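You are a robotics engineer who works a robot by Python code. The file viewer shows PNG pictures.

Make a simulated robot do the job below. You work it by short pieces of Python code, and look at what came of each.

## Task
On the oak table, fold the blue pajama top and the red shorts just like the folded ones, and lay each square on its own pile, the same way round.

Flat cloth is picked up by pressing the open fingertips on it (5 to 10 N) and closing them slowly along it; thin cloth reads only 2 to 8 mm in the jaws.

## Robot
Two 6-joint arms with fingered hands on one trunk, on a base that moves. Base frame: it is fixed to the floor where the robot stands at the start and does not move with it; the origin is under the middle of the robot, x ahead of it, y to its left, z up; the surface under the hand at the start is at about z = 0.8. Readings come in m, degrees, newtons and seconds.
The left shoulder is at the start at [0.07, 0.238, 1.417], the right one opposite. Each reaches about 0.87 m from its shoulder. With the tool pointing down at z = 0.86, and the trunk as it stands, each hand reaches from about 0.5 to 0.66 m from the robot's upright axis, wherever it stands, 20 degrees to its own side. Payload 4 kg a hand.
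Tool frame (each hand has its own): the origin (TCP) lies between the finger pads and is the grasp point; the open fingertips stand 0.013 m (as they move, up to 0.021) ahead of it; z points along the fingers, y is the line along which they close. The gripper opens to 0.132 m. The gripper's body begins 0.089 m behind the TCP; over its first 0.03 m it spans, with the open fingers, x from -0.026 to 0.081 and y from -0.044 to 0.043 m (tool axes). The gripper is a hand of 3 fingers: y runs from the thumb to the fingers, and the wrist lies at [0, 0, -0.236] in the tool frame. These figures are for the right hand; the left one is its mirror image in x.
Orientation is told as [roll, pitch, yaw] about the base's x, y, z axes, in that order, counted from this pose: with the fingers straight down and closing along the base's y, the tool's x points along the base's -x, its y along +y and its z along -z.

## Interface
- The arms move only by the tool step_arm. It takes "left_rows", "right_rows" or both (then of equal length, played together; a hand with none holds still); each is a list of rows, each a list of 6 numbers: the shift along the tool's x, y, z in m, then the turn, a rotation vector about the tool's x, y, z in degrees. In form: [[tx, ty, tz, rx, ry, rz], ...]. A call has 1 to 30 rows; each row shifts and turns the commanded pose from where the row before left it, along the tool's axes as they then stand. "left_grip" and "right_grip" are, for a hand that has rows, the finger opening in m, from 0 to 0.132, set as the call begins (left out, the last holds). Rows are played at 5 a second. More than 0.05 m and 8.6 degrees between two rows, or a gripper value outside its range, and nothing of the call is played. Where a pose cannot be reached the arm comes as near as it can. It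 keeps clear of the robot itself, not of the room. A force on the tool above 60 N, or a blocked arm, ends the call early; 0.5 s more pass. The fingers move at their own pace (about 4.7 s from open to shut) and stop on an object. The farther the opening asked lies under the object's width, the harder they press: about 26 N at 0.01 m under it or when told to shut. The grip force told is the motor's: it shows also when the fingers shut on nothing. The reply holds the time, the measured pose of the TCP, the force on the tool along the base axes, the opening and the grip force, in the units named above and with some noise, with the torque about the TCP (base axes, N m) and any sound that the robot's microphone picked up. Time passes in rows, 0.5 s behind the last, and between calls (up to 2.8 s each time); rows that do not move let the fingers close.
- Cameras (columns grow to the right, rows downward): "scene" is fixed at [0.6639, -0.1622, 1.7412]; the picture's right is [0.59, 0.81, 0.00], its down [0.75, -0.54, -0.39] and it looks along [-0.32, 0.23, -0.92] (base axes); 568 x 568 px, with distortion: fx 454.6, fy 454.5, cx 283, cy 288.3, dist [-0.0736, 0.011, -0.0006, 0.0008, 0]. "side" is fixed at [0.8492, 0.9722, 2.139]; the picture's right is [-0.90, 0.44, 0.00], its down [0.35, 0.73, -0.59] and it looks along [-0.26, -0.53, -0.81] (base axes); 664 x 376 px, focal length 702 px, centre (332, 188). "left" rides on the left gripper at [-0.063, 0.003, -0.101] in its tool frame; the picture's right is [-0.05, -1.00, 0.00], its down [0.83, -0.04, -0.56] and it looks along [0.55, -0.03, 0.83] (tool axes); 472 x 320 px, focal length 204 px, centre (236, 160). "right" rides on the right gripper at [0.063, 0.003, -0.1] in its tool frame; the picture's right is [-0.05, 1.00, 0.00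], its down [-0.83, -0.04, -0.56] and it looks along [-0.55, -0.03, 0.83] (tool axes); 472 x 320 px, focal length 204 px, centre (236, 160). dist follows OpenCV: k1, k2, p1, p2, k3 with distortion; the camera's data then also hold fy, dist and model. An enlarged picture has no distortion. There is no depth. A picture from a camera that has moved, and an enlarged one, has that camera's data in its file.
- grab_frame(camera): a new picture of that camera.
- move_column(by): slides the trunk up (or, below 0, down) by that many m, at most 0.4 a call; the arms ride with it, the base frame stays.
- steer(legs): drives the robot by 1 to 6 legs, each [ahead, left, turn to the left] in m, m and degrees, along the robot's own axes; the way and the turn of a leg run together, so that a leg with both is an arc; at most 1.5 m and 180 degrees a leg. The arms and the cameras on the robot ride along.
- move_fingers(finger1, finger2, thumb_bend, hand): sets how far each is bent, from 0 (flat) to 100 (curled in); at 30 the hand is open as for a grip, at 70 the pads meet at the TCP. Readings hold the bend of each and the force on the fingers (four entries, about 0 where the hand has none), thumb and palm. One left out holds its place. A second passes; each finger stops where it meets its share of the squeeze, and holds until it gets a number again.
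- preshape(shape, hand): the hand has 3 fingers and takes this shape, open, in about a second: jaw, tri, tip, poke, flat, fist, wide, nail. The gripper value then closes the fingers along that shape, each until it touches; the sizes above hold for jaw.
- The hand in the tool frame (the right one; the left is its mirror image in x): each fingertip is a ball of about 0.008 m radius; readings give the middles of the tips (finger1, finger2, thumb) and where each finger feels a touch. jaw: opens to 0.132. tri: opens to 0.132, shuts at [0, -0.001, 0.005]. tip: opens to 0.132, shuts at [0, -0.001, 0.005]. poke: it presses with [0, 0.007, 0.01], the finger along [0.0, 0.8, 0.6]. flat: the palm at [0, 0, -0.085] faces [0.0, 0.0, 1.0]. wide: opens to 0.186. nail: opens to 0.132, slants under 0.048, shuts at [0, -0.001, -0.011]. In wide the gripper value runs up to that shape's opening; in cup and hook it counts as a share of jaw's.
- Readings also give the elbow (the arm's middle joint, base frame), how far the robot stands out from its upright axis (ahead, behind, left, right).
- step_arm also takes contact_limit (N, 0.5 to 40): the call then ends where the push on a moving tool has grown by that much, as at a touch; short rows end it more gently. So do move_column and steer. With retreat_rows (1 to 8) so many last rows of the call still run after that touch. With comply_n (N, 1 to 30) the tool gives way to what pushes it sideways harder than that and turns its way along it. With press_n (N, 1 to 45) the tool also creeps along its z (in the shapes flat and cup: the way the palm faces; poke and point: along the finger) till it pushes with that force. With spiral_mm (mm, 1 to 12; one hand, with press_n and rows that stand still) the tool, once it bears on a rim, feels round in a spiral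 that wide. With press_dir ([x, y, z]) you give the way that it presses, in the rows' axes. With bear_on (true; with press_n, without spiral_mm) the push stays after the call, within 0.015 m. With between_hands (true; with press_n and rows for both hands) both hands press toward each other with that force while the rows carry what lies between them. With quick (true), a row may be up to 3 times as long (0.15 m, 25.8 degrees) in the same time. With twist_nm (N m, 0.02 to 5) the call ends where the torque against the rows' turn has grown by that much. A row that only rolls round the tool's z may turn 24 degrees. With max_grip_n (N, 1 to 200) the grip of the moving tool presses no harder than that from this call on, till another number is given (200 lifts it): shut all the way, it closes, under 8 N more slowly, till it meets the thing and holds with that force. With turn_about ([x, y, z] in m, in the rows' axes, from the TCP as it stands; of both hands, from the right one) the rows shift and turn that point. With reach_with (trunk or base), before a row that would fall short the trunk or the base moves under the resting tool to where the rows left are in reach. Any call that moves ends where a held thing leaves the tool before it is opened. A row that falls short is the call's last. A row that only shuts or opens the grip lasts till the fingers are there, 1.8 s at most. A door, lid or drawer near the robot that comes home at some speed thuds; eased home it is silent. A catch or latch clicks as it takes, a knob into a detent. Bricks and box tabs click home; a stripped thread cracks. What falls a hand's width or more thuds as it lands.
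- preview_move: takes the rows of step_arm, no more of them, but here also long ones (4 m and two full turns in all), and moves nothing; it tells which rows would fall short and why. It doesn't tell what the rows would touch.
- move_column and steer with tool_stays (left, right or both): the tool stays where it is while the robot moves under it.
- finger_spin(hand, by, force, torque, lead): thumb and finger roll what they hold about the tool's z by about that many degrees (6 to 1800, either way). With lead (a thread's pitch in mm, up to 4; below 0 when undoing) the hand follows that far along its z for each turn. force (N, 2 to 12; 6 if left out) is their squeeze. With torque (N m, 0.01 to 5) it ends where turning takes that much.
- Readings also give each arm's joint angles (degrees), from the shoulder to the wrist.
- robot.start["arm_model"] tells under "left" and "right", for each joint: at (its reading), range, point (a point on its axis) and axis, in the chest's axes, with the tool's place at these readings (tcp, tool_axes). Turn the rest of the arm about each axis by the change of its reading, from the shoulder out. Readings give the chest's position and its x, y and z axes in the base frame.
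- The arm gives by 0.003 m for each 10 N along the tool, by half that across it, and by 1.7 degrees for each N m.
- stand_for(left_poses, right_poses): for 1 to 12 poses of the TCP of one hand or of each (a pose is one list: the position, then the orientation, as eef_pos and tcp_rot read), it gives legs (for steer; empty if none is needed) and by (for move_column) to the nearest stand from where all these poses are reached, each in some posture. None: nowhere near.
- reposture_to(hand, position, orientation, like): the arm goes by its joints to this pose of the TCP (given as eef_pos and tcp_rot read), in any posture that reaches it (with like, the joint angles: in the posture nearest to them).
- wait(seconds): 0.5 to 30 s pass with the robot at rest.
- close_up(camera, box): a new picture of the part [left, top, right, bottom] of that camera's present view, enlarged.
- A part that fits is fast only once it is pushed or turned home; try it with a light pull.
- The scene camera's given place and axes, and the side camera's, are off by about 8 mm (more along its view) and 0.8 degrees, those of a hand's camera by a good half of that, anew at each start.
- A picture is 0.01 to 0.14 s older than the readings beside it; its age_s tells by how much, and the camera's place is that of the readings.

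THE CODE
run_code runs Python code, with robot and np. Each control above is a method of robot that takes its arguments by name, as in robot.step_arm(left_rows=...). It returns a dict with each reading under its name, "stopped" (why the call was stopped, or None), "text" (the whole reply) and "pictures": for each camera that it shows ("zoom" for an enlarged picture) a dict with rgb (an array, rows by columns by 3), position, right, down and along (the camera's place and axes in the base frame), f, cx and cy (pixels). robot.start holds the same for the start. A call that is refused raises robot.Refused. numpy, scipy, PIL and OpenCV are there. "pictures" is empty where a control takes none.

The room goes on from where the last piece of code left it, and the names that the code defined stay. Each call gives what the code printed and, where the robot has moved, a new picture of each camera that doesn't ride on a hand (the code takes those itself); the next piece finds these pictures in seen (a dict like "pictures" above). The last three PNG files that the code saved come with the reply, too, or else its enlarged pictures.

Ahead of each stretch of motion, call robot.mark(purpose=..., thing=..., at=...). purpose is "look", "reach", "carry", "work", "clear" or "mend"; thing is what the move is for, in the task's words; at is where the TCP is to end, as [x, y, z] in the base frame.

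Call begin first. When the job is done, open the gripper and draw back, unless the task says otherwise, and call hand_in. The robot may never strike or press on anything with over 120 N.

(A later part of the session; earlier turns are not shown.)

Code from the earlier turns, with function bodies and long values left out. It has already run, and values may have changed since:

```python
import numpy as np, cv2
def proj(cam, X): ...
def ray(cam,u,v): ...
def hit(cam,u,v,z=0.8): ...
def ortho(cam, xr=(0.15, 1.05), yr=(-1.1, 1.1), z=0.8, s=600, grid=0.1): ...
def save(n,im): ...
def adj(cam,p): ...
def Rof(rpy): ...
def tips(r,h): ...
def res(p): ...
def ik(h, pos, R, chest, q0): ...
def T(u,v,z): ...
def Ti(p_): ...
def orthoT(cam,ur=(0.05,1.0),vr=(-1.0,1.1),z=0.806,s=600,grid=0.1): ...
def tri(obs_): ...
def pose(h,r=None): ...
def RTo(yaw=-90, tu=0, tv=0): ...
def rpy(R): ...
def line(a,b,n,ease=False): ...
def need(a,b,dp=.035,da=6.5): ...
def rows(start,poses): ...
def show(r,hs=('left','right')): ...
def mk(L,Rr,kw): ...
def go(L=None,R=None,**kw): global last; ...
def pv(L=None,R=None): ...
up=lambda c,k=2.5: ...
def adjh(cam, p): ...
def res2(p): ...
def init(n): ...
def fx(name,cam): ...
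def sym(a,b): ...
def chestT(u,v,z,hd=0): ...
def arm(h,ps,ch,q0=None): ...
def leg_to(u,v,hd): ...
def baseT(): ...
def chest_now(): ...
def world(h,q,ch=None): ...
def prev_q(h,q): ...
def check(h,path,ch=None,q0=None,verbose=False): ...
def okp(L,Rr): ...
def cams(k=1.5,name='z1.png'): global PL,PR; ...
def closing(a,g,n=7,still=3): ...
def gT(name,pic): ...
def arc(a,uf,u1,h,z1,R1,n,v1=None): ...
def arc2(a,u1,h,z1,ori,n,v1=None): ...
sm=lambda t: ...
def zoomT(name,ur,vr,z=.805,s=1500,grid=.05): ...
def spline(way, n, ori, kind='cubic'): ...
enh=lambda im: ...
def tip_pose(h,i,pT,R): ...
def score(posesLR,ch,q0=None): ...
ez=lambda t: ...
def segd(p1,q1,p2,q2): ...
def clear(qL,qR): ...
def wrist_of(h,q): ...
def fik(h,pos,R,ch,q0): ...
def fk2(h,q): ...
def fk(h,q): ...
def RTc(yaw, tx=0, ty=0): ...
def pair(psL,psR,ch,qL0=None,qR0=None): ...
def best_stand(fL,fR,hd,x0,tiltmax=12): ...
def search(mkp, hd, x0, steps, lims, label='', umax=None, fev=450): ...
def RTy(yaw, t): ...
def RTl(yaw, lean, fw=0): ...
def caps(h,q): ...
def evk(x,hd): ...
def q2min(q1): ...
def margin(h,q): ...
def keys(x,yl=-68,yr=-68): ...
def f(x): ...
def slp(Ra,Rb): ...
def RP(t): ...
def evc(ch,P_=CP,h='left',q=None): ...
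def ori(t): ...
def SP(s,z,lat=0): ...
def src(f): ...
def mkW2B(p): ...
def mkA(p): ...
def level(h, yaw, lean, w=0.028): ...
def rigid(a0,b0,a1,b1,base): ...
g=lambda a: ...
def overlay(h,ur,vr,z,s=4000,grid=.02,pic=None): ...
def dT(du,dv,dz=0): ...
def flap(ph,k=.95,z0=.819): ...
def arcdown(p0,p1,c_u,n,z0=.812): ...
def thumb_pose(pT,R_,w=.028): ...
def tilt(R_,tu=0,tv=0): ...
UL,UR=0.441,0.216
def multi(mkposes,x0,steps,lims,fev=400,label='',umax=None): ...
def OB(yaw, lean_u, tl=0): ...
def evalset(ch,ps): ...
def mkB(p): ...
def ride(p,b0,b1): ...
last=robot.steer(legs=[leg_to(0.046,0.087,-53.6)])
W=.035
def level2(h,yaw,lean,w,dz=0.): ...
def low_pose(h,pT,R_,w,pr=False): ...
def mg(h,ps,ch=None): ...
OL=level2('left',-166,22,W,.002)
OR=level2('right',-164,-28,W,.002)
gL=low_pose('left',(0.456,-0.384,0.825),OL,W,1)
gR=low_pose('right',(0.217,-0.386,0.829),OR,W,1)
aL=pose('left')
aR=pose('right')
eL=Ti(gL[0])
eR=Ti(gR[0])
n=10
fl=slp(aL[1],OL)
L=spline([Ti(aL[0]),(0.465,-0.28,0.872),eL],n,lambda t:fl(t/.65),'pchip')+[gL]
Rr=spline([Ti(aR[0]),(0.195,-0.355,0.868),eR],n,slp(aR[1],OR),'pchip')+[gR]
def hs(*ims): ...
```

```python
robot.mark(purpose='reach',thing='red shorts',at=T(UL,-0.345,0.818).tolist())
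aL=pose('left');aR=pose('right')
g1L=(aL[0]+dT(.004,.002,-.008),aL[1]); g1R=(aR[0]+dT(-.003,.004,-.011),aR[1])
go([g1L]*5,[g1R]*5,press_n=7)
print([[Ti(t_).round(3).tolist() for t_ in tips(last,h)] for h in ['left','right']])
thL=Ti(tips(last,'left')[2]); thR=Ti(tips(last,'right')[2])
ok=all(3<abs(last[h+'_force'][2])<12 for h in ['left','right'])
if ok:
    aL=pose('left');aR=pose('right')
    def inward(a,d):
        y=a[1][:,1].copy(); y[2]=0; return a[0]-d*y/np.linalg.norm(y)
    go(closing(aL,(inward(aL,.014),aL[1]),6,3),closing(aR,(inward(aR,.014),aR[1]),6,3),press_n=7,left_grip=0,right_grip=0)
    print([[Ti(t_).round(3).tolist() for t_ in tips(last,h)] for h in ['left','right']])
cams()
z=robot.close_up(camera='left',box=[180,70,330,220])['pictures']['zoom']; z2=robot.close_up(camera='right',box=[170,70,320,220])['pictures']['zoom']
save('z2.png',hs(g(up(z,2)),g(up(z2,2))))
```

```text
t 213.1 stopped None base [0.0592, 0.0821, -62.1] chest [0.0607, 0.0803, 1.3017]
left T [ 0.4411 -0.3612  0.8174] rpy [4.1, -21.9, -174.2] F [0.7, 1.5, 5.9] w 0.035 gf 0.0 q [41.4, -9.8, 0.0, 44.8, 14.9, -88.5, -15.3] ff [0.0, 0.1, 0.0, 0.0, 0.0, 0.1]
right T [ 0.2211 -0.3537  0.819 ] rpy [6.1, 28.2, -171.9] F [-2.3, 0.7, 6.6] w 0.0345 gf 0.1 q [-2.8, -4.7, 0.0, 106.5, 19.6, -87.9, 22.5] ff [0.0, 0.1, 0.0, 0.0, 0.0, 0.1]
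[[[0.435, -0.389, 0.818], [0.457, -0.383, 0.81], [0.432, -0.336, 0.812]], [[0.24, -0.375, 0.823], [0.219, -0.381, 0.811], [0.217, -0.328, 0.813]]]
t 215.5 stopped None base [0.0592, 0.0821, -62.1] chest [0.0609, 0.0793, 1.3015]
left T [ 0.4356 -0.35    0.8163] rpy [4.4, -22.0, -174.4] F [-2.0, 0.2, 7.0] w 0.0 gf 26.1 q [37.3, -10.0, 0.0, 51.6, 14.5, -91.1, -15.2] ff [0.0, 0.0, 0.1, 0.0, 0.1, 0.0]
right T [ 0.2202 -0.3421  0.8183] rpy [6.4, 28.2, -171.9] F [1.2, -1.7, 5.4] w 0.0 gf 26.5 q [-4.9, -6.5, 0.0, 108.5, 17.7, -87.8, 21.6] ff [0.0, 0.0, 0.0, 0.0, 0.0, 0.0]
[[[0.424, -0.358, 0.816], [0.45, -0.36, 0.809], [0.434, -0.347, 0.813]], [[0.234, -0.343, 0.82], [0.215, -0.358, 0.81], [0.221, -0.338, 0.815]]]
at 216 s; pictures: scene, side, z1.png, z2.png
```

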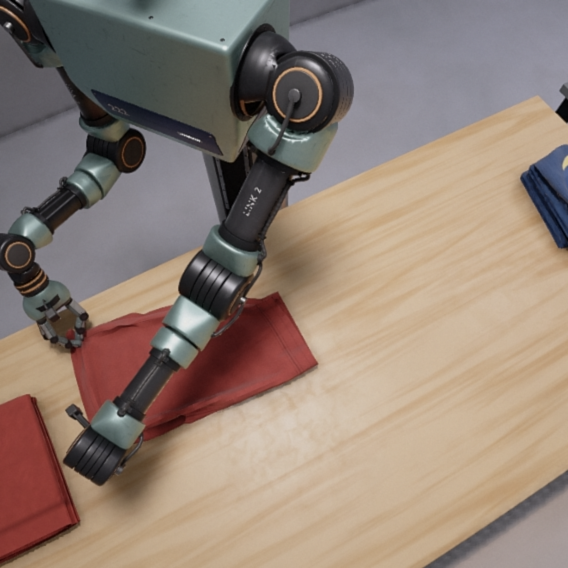

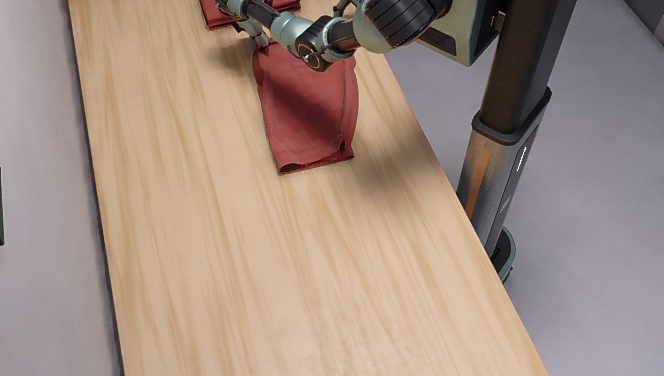

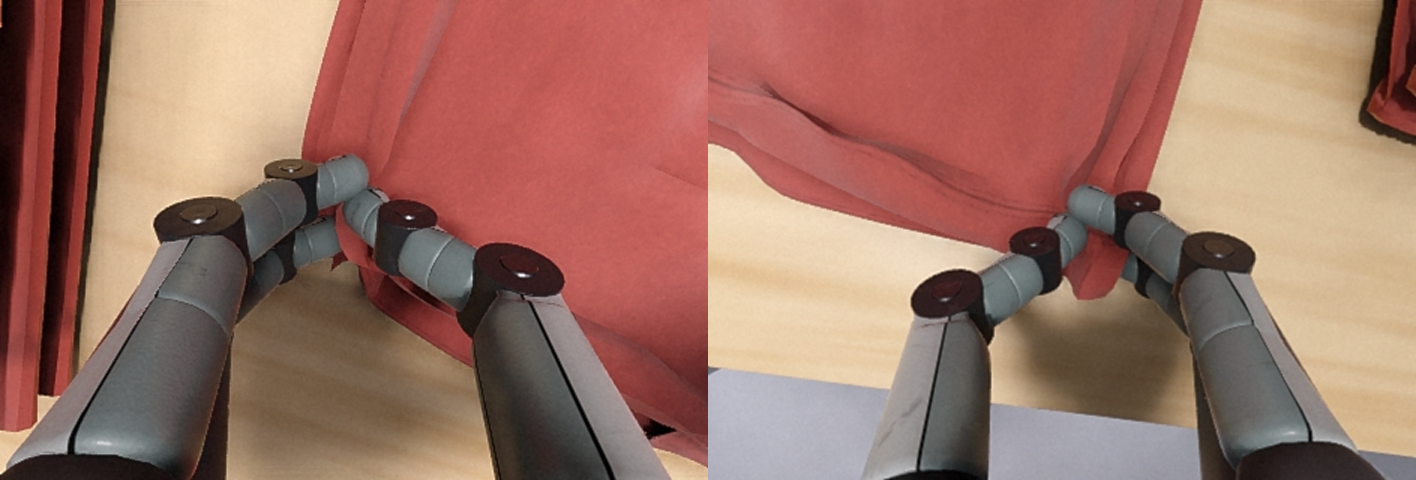

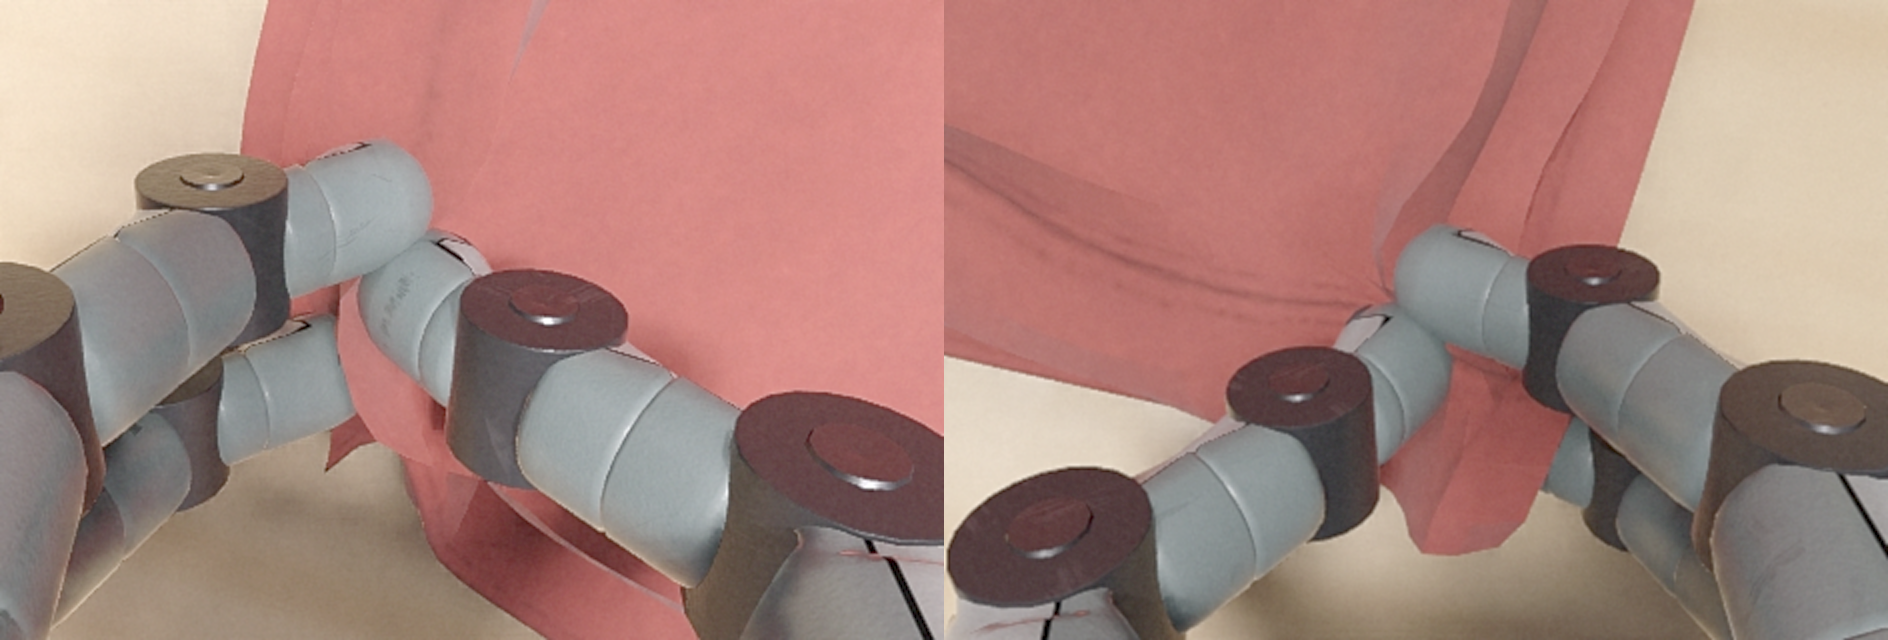

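```python
aL=pose('left');aR=pose('right'); a0=Ti(aL[0]); b0=Ti(aR[0])
VC=-0.188
fl=slp(aL[1],OB(-175,-34,3)); fr=slp(aR[1],OB(-176,43,3))
n=7; L=[];Rr=[]
for i in range(1,n+1):
    t=(i/n)**1.2; ph=np.radians(38*t)
    L.append((T(a0[0]+.002*t,VC+(a0[1]-VC)*np.cos(ph)+.004*t,0.820+.148*np.sin(ph)),fl(t)))
    Rr.append((T(b0[0]-.002*t,VC+(b0[1]-VC)*np.cos(ph)+.003*t,0.822+.145*np.sin(ph)),fr(min(1,t*1.3))))
check('left',L);check('right',Rr)
robot.mark(purpose='work',thing='red shorts',at=L[-1][0].tolist())
if okp(L,Rr):
    go(L,Rr); cams()
    cam,o=zoomT('scene',(0.15,0.65),(-0.5,0.2),z=0.808,s=1500,grid=0.05); save('o1.png',o)
    z=robot.close_up(camera='side',box=[215,0,400,190])['pictures']['zoom']; save('z2.png',g(up(z,1.6)))
```

```text
left margin (2.5, 6, 6) bad [] end [  40.   -4.    0.   60.   30. -112.  -20.]
right margin (3.2, 0, 2) bad [] end [-13.  -5.   0. 127.  30. -88.  35.]
every row is in reach
t 217.6 stopped None base [0.0592, 0.0821, -62.1] chest [0.0623, 0.0795, 1.3015]
left T [ 0.4378 -0.3093  0.908 ] rpy [3.3, -34.3, 175.1] F [-1.1, 1.0, -0.6] w 0.0 gf 26.2 q [39.1, -4.4, 0.0, 62.1, 30.3, -113.0, -19.3] ff [0.0, 0.0, 0.0, 0.0, 0.1, 0.1]
right T [ 0.218  -0.3049  0.9077] rpy [3.3, 42.3, 178.1] F [0.6, 0.1, -2.1] w 0.0 gf 25.7 q [-13.3, -4.3, 0.0, 127.1, 30.4, -88.3, 35.2] ff [0.1, 0.0, 0.0, 0.1, 0.0, 0.1]
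at 218 s; pictures: scene, side, z1.png, o1.png, z2.png
```

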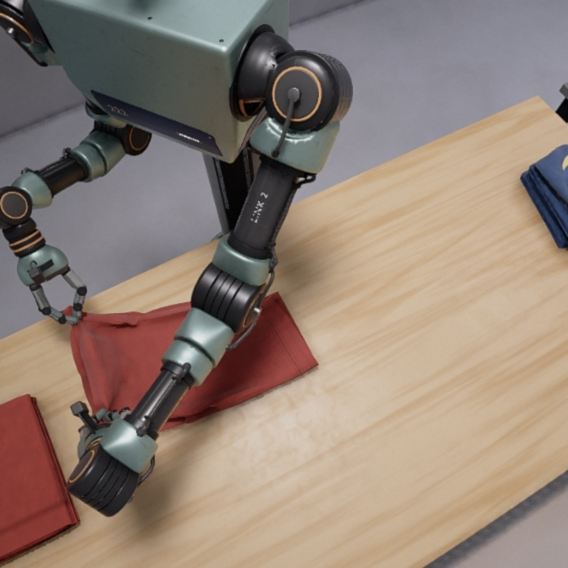

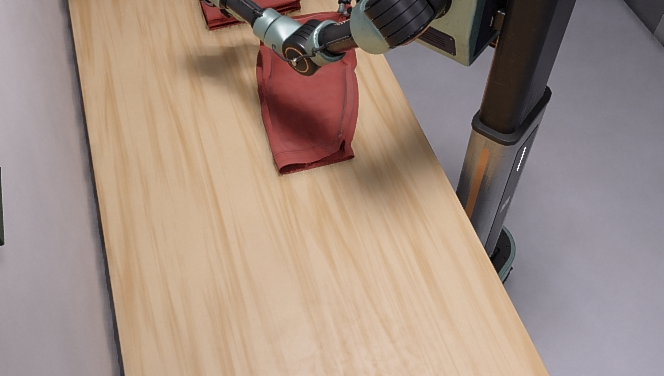

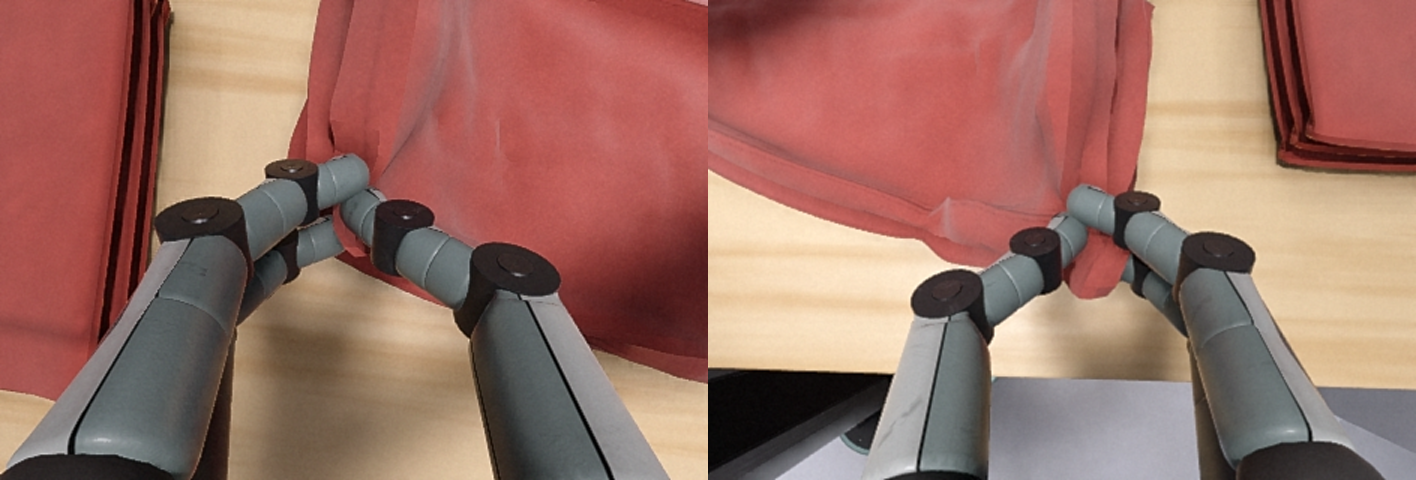

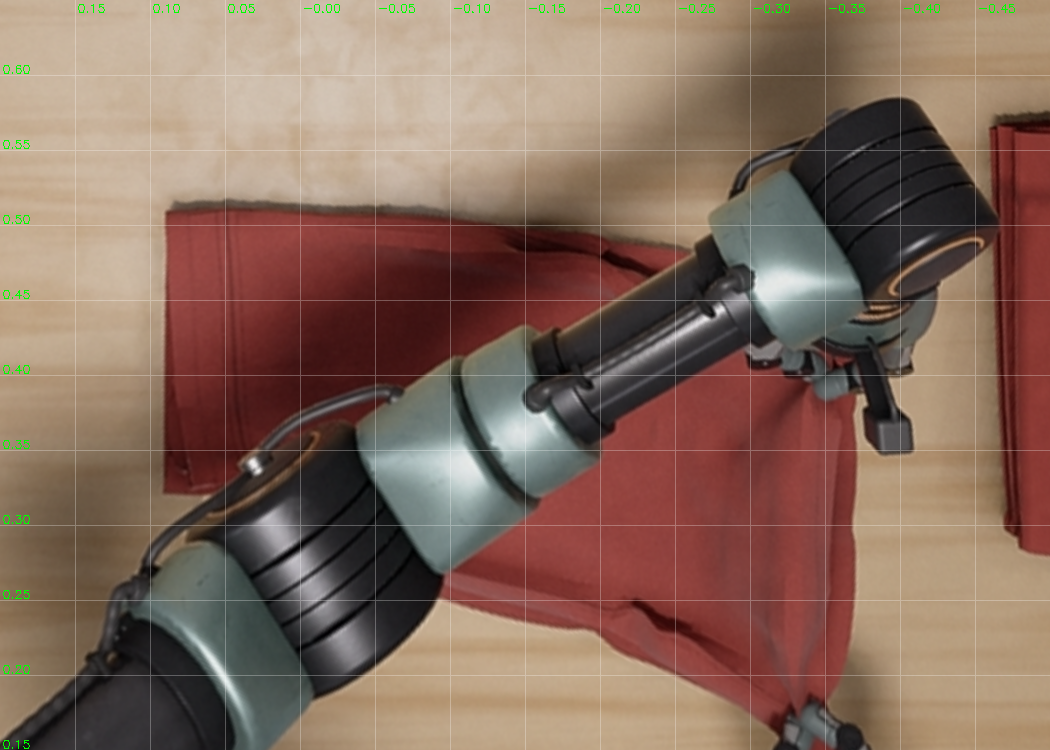

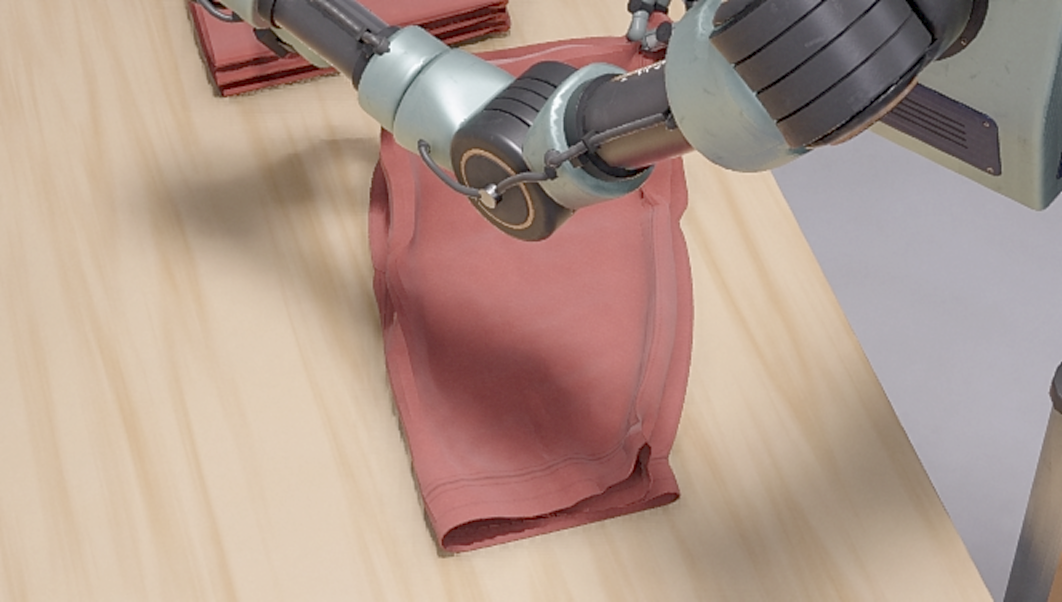

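```python
b=baseT(); lg=leg_to(b[0]-.001,b[1]+.262,b[2]); print(lg)
robot.mark(purpose='work',thing='red shorts',at=(pose('left')[0]+dT(0,.262)).tolist())
last=robot.steer(legs=[lg]); show(last); print(baseT(),last['stopped']); cams()
cam,o=zoomT('scene',(0.15,0.65),(-0.5,0.2),z=0.808,s=1500,grid=0.05); save('o1.png',o)
z=robot.close_up(camera='side',box=[215,0,400,190])['pictures']['zoom']; save('z2.png',g(up(z,1.6)))
```

```text
[-0.21242446726141836, 0.1534275041750022, 0.0]
t 220.4 stopped None base [0.0966, 0.3411, -62.3] chest [0.0978, 0.3378, 1.3015]
left T [ 0.4356 -0.05    0.9078] rpy [3.2, -34.3, 175.0] F [-1.4, 0.0, -0.2] w 0.0 gf 26.2 q [39.2, -4.5, 0.0, 61.8, 30.3, -112.9, -19.4] ff [0.0, 0.0, 0.0, 0.0, 0.0, 0.0]
right T [ 0.2156 -0.0447  0.9073] rpy [3.2, 42.3, 177.9] F [0.2, -0.4, -1.8] w 0.0 gf 26.0 q [-13.3, -4.2, 0.0, 127.0, 30.5, -88.2, 35.2] ff [0.1, 0.1, 0.0, 0.0, 0.0, 0.0]
(np.float64(0.0473), np.float64(0.3513), -54.15) None
at 220 s; pictures: scene, side, z1.png, o1.png, z2.png
```

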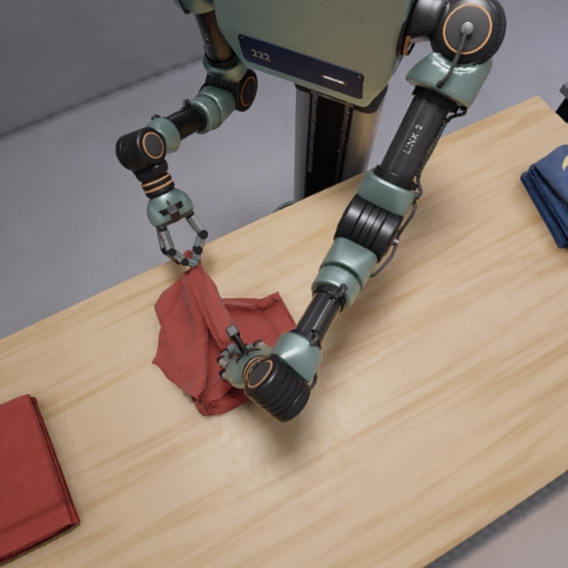

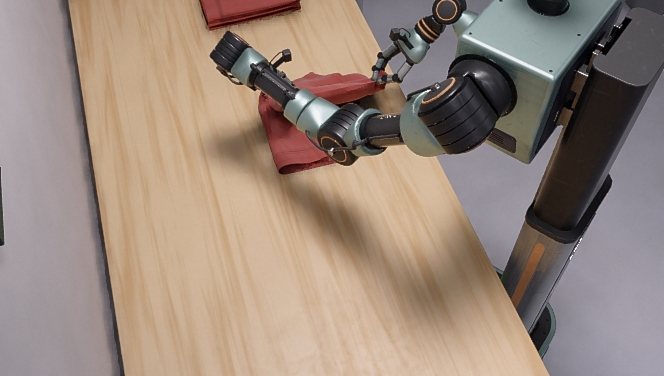

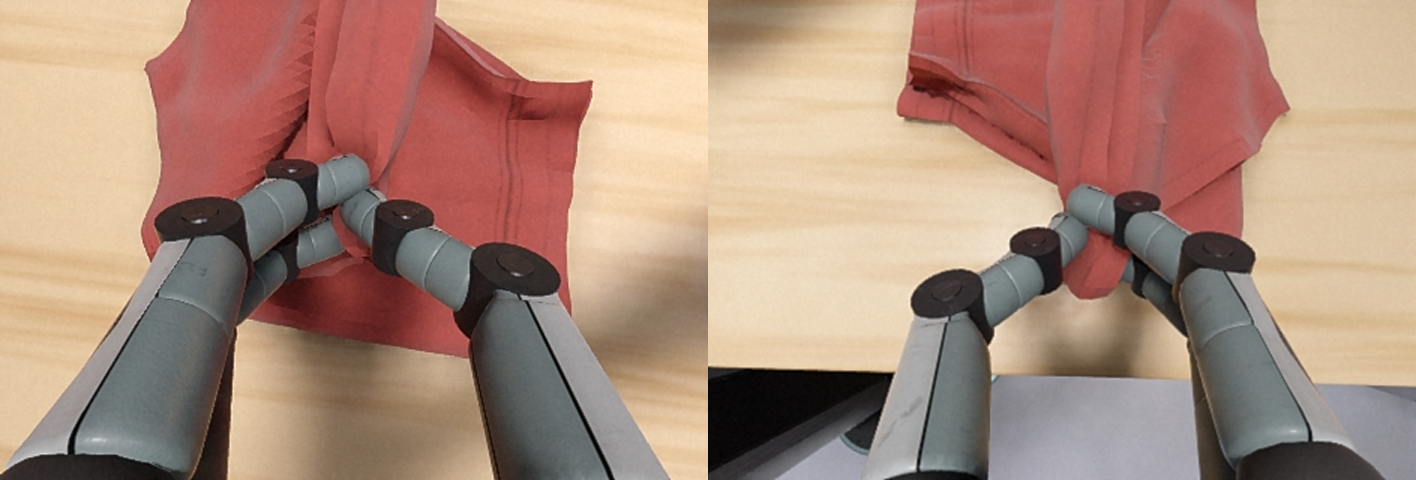

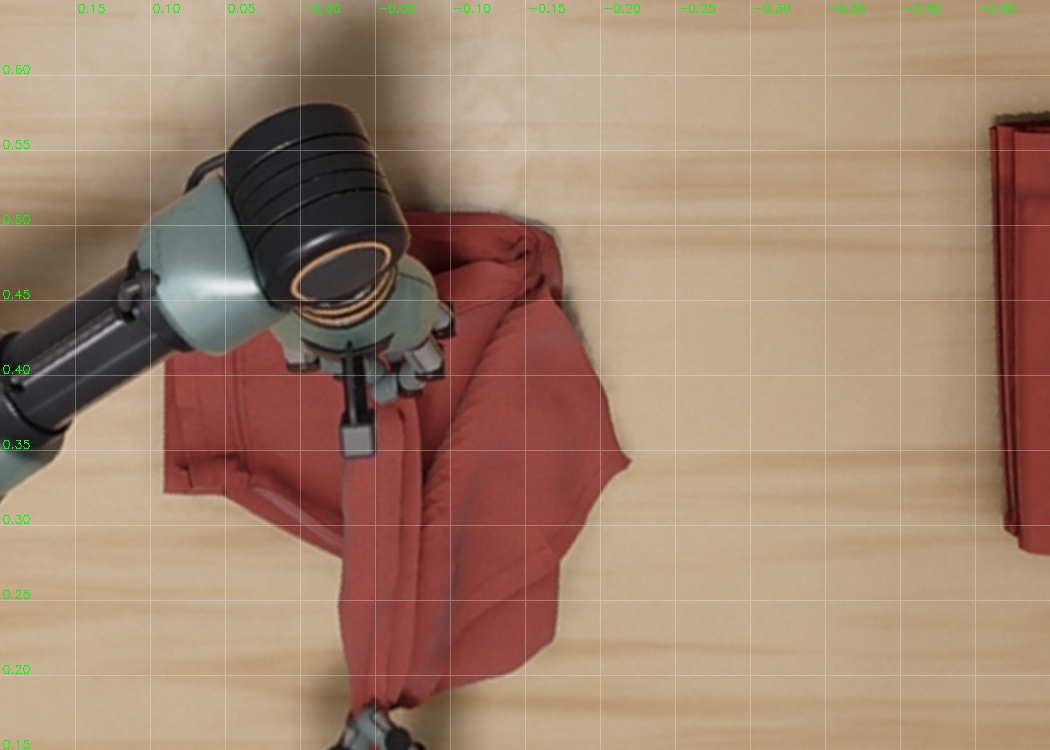

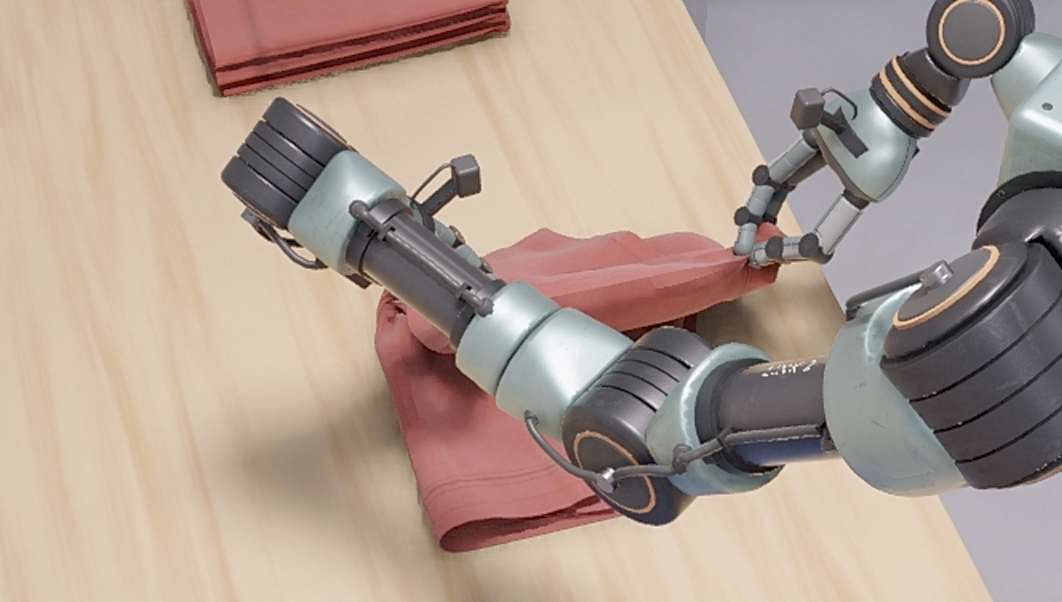

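```python
z=robot.close_up(camera='scene',box=[135,240,325,430])['pictures']['zoom']; save('z3.png',g(up(z,2)))
z=robot.close_up(camera='left',box=[70,0,330,240])['pictures']['zoom']; z2=robot.close_up(camera='right',box=[180,0,420,210])['pictures']['zoom']
save('z2.png',hs(g(up(z,2)),g(up(z2,2))))
z=robot.close_up(camera='side',box=[245,55,400,150])['pictures']['zoom']; save('z1.png',g(up(z,2)))
```

```text
at 220 s; pictures: z3.png, z2.png, z1.png
```

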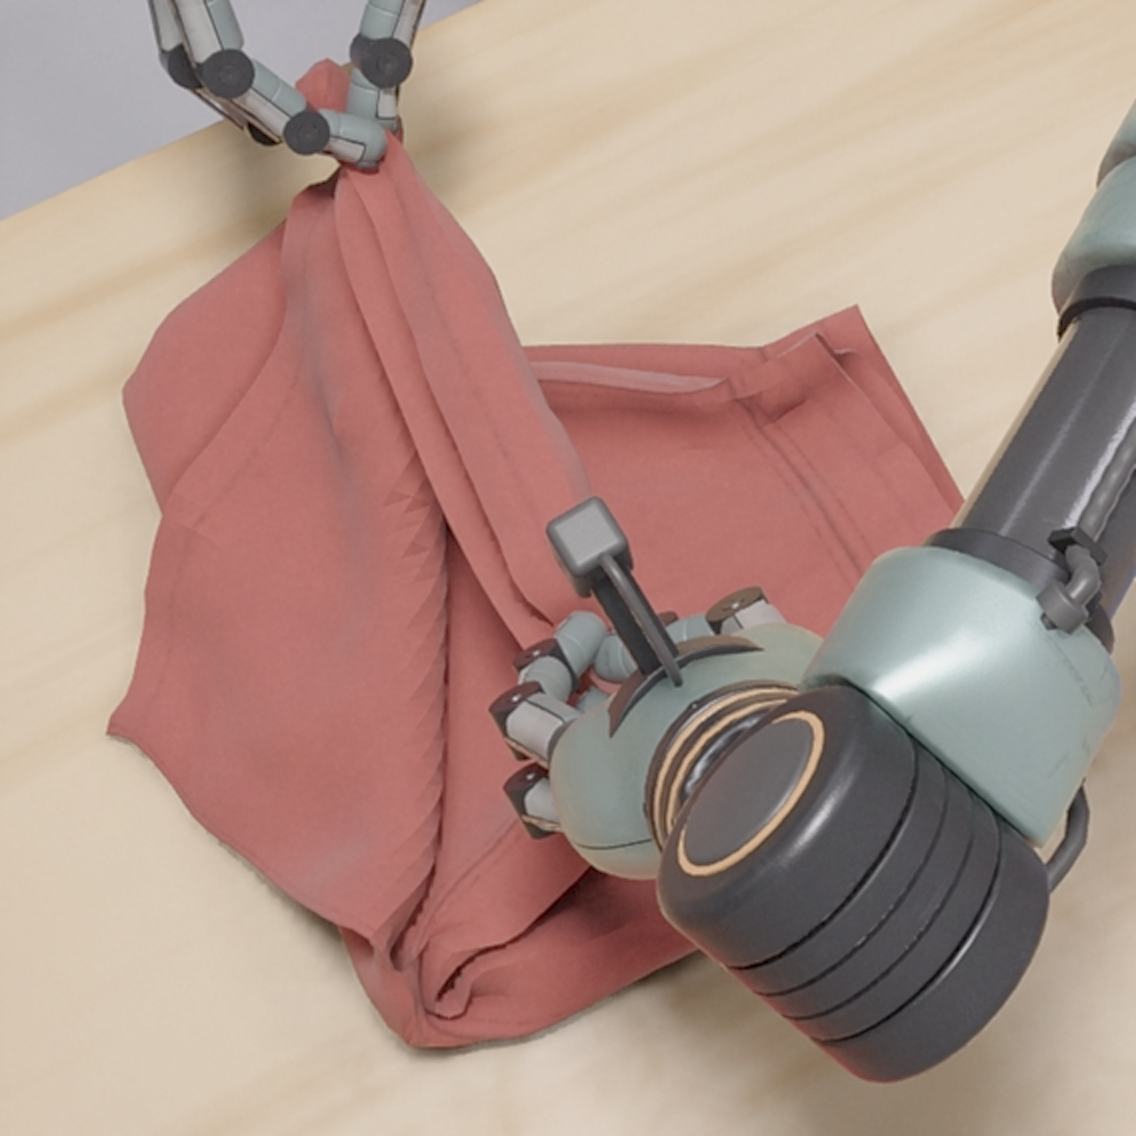

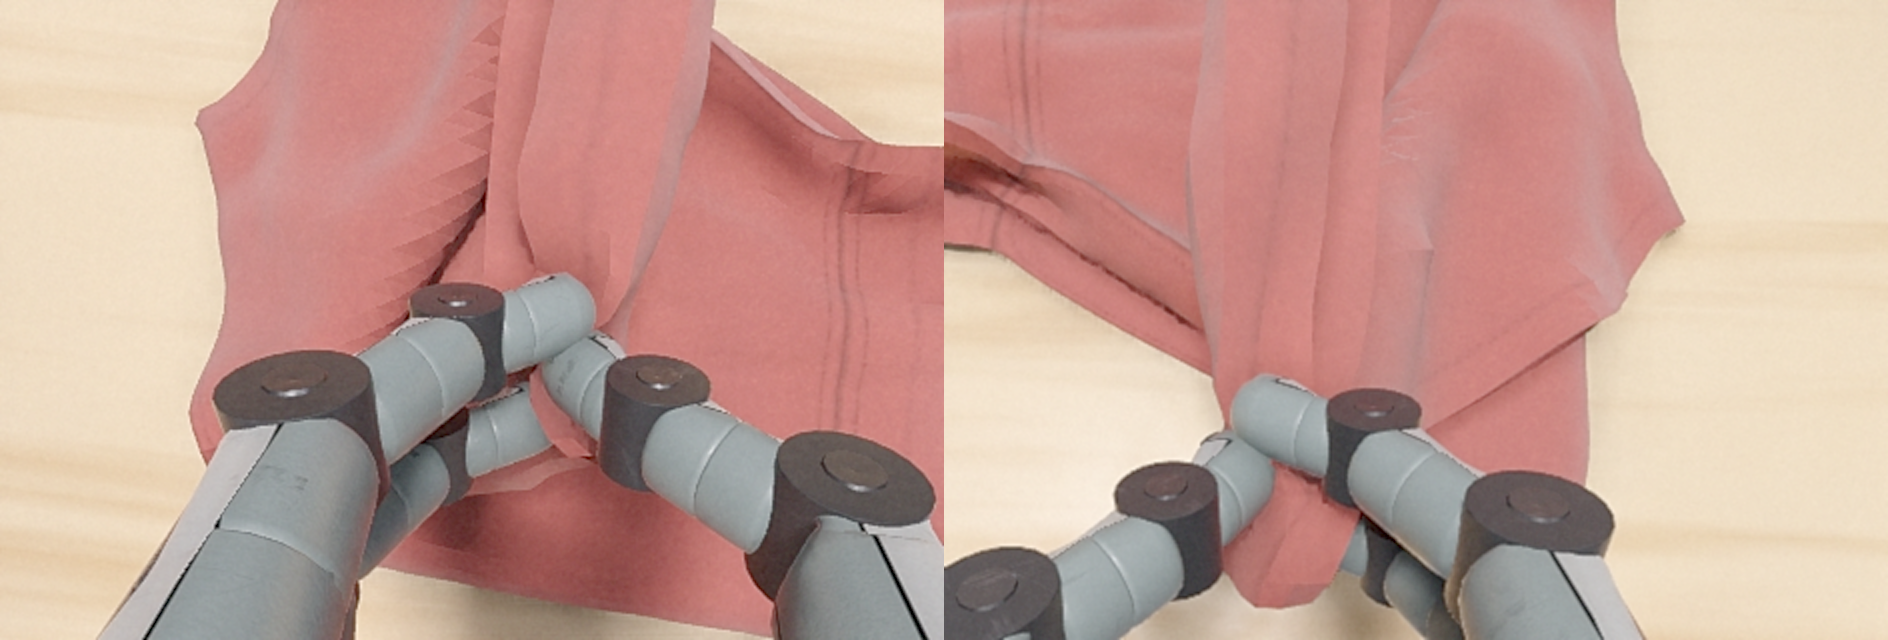

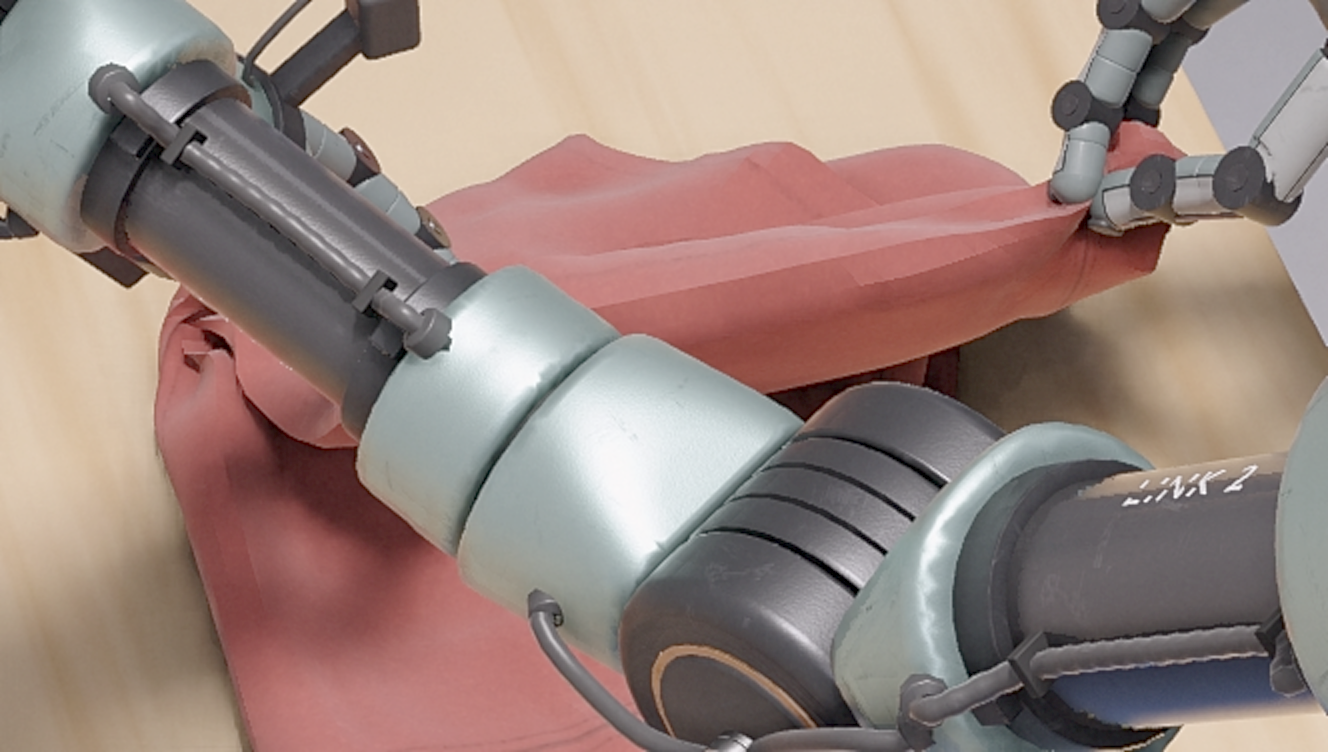

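```python
aL=pose('left');aR=pose('right'); a0=Ti(aL[0]); b0=Ti(aR[0])
fl=slp(aL[1],OB(-185,-22,8)); fr=slp(aR[1],OB(-170,43,3))
n=5; L=[];Rr=[]
for i in range(1,n+1):
    t=i/n; s_=np.sin(t*np.pi/2)
    L.append((T(a0[0]+.008*t,a0[1]+.028*s_,a0[2]+(0.838-a0[2])*t),fl(t)))
    Rr.append((T(b0[0]+.002*t,b0[1]+.022*s_,b0[2]+(0.832-b0[2])*t),fr(t)))
check('left',L);check('right',Rr)
robot.mark(purpose='work',thing='red shorts',at=L[-1][0].tolist())
if okp(L,Rr):
    go(L,Rr); cams()
    cam,o=zoomT('scene',(0.15,0.65),(-0.35,0.2),z=0.808,s=1500,grid=0.05); save('o1.png',o)
    z=robot.close_up(camera='scene',box=[135,240,325,430])['pictures']['zoom']; save('z3.png',g(up(z,1.7)))
```

```text
left margin (3.2, 0, 6) bad [] end [  29.   -6.    0.   69.   17. -105.  -36.]
right margin (3.2, 2, 2) bad [] end [-16.  -5.   0. 115.  33. -79.  22.]
every row is in reach
t 222.1 stopped None base [0.0966, 0.341, -62.3] chest [0.0975, 0.3388, 1.3015]
left T [ 0.4424 -0.0216  0.8374] rpy [8.5, -21.1, 163.5] F [-4.4, 1.0, 0.0] w 0.0 gf 26.2 q [28.7, -6.4, 0.0, 70.2, 16.5, -105.6, -35.6] ff [0.0, 0.0, 0.1, 0.0, 0.0, 0.1]
right T [ 0.2187 -0.0219  0.832 ] rpy [3.7, 42.6, -175.8] F [2.5, 0.1, -0.4] w 0.0 gf 26.0 q [-16.6, -4.9, 0.0, 115.6, 33.3, -79.0, 22.0] ff [0.0, 0.1, 0.0, 0.0, 0.0, 0.0]
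at 222 s; pictures: scene, side, z1.png, o1.png, z3.png
```

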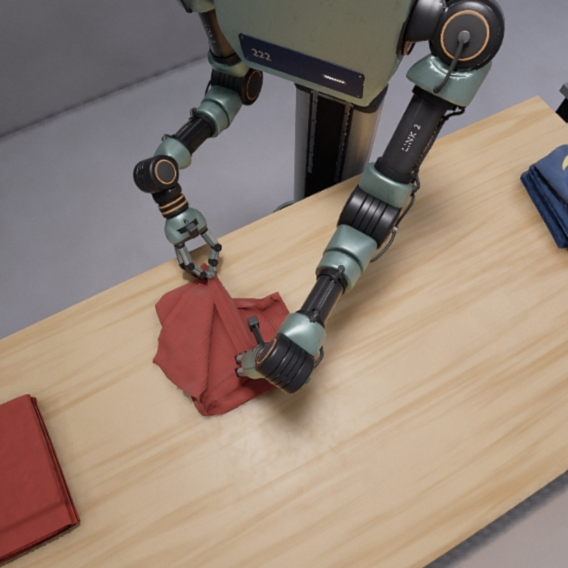

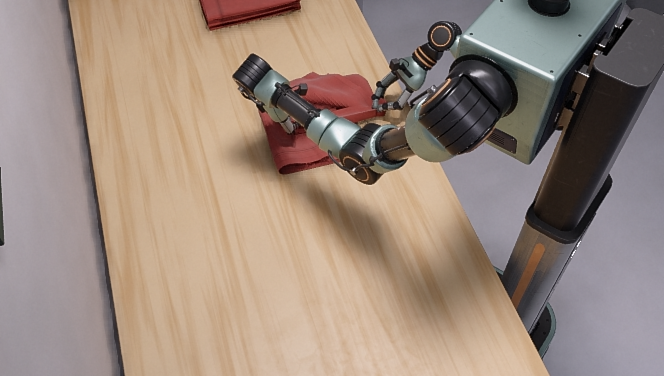

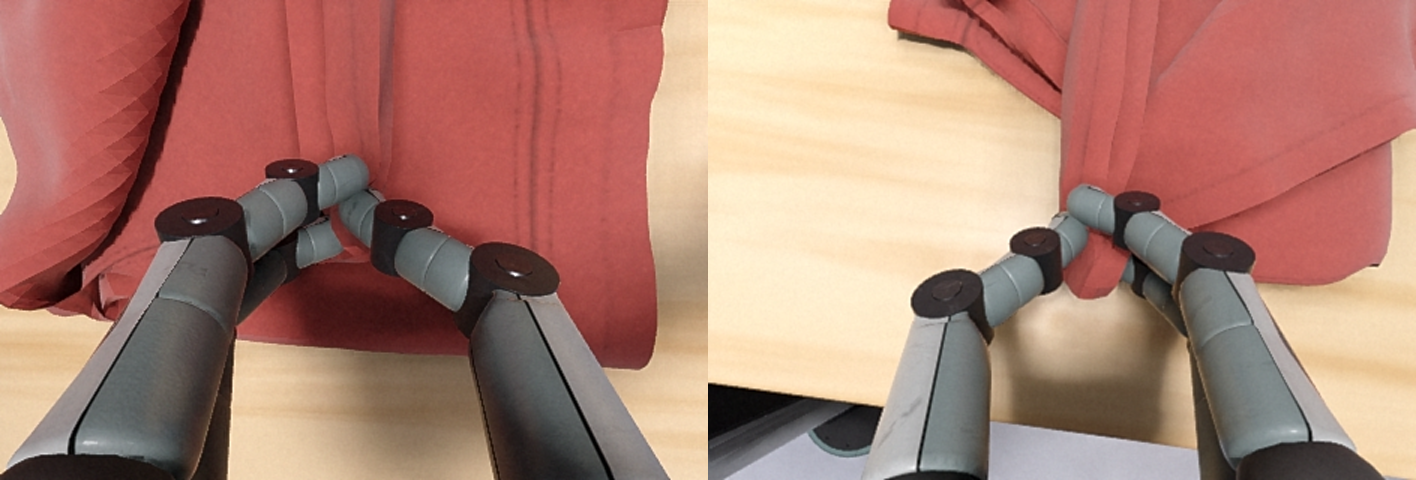

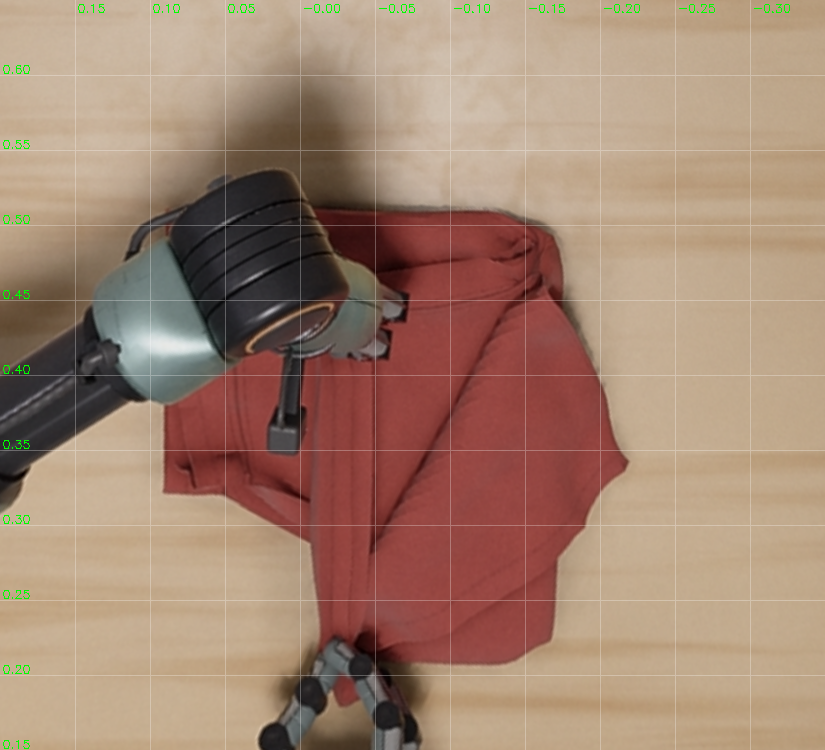

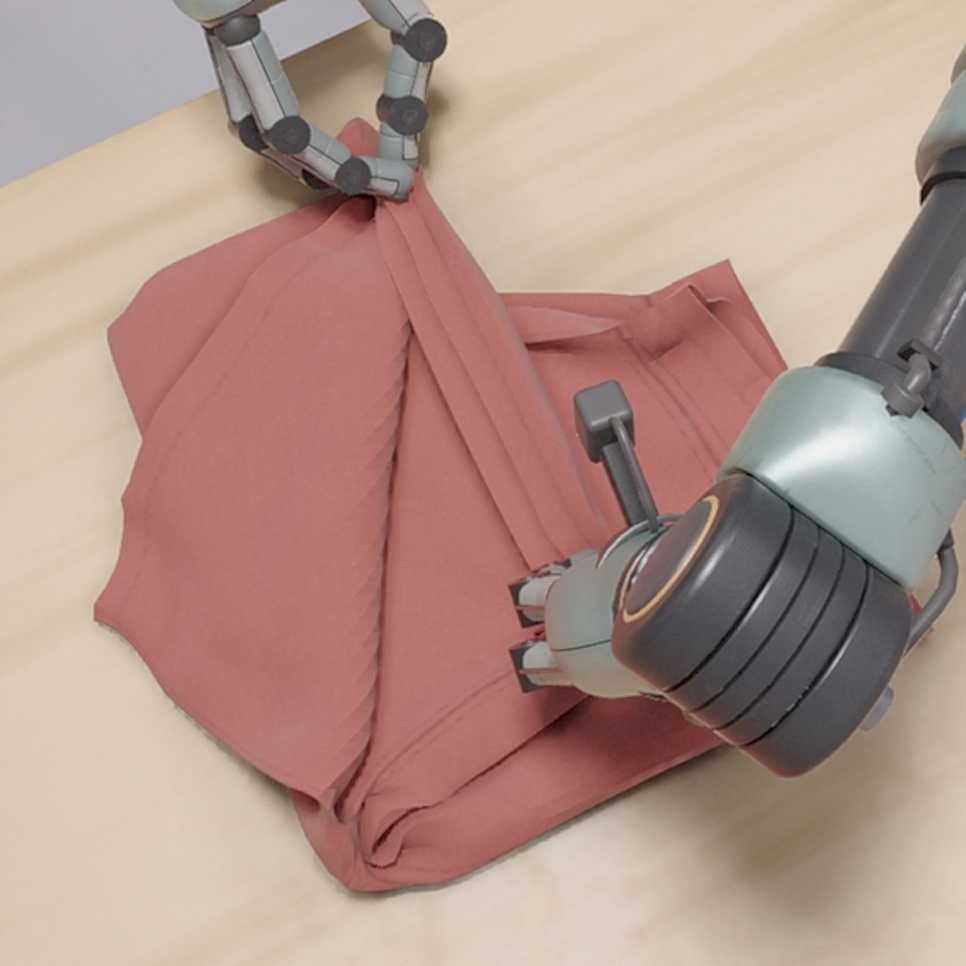

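```python
aL=pose('left');aR=pose('right')
L=line(aL,(aL[0]+dT(-.004,.006,.002),aL[1]),5); Rr=line(aR,(aR[0]+dT(0,.004,.002),tilt(aR[1],2)),5)
check('left',L);check('right',Rr)
robot.mark(purpose='clear',thing='red shorts',at=L[-1][0].tolist())
if okp(L,Rr):
    go(L,Rr,left_grip=.035,right_grip=.035); cams()
    print([[Ti(t_).round(3).tolist() for t_ in tips(last,h)] for h in ['left','right']])
    cam,o=zoomT('scene',(0.15,0.65),(-0.35,0.2),z=0.808,s=1500,grid=0.05); save('o1.png',o)
    z=robot.close_up(camera='scene',box=[135,240,325,430])['pictures']['zoom']; save('z3.png',g(up(z,1.7)))
```

```text
left margin (5.2, 4, 2) bad [] end [  28.   -6.    0.   72.   17. -106.  -36.]
right margin (4.0, 0, 2) bad [] end [-18.  -4.   0. 115.  35. -77.  21.]
every row is in reach
t 224.2 stopped None base [0.0966, 0.341, -62.3] chest [0.0975, 0.3386, 1.3015]
left T [ 0.4398 -0.015   0.8406] rpy [8.5, -21.1, 163.6] F [-1.0, 0.6, 0.0] w 0.0356 gf 0.1 q [27.3, -6.4, 0.0, 73.0, 16.5, -107.0, -35.3] ff [0.0, 0.0, 0.0, 0.0, 0.0, 0.1]
right T [ 0.2175 -0.0185  0.8343] rpy [4.6, 44.3, -175.1] F [-0.9, 0.2, -1.3] w 0.0352 gf 0.0 q [-18.0, -4.2, 0.0, 116.2, 35.5, -77.2, 21.1] ff [0.0, 0.0, 0.0, 0.0, 0.1, 0.0]
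[[[0.425, -0.039, 0.844], [0.447, -0.042, 0.836], [0.44, 0.011, 0.833]], [[0.235, -0.04, 0.84], [0.216, -0.046, 0.823], [0.216, 0.008, 0.83]]]
at 224 s; pictures: scene, side, z1.png, o1.png, z3.png
```

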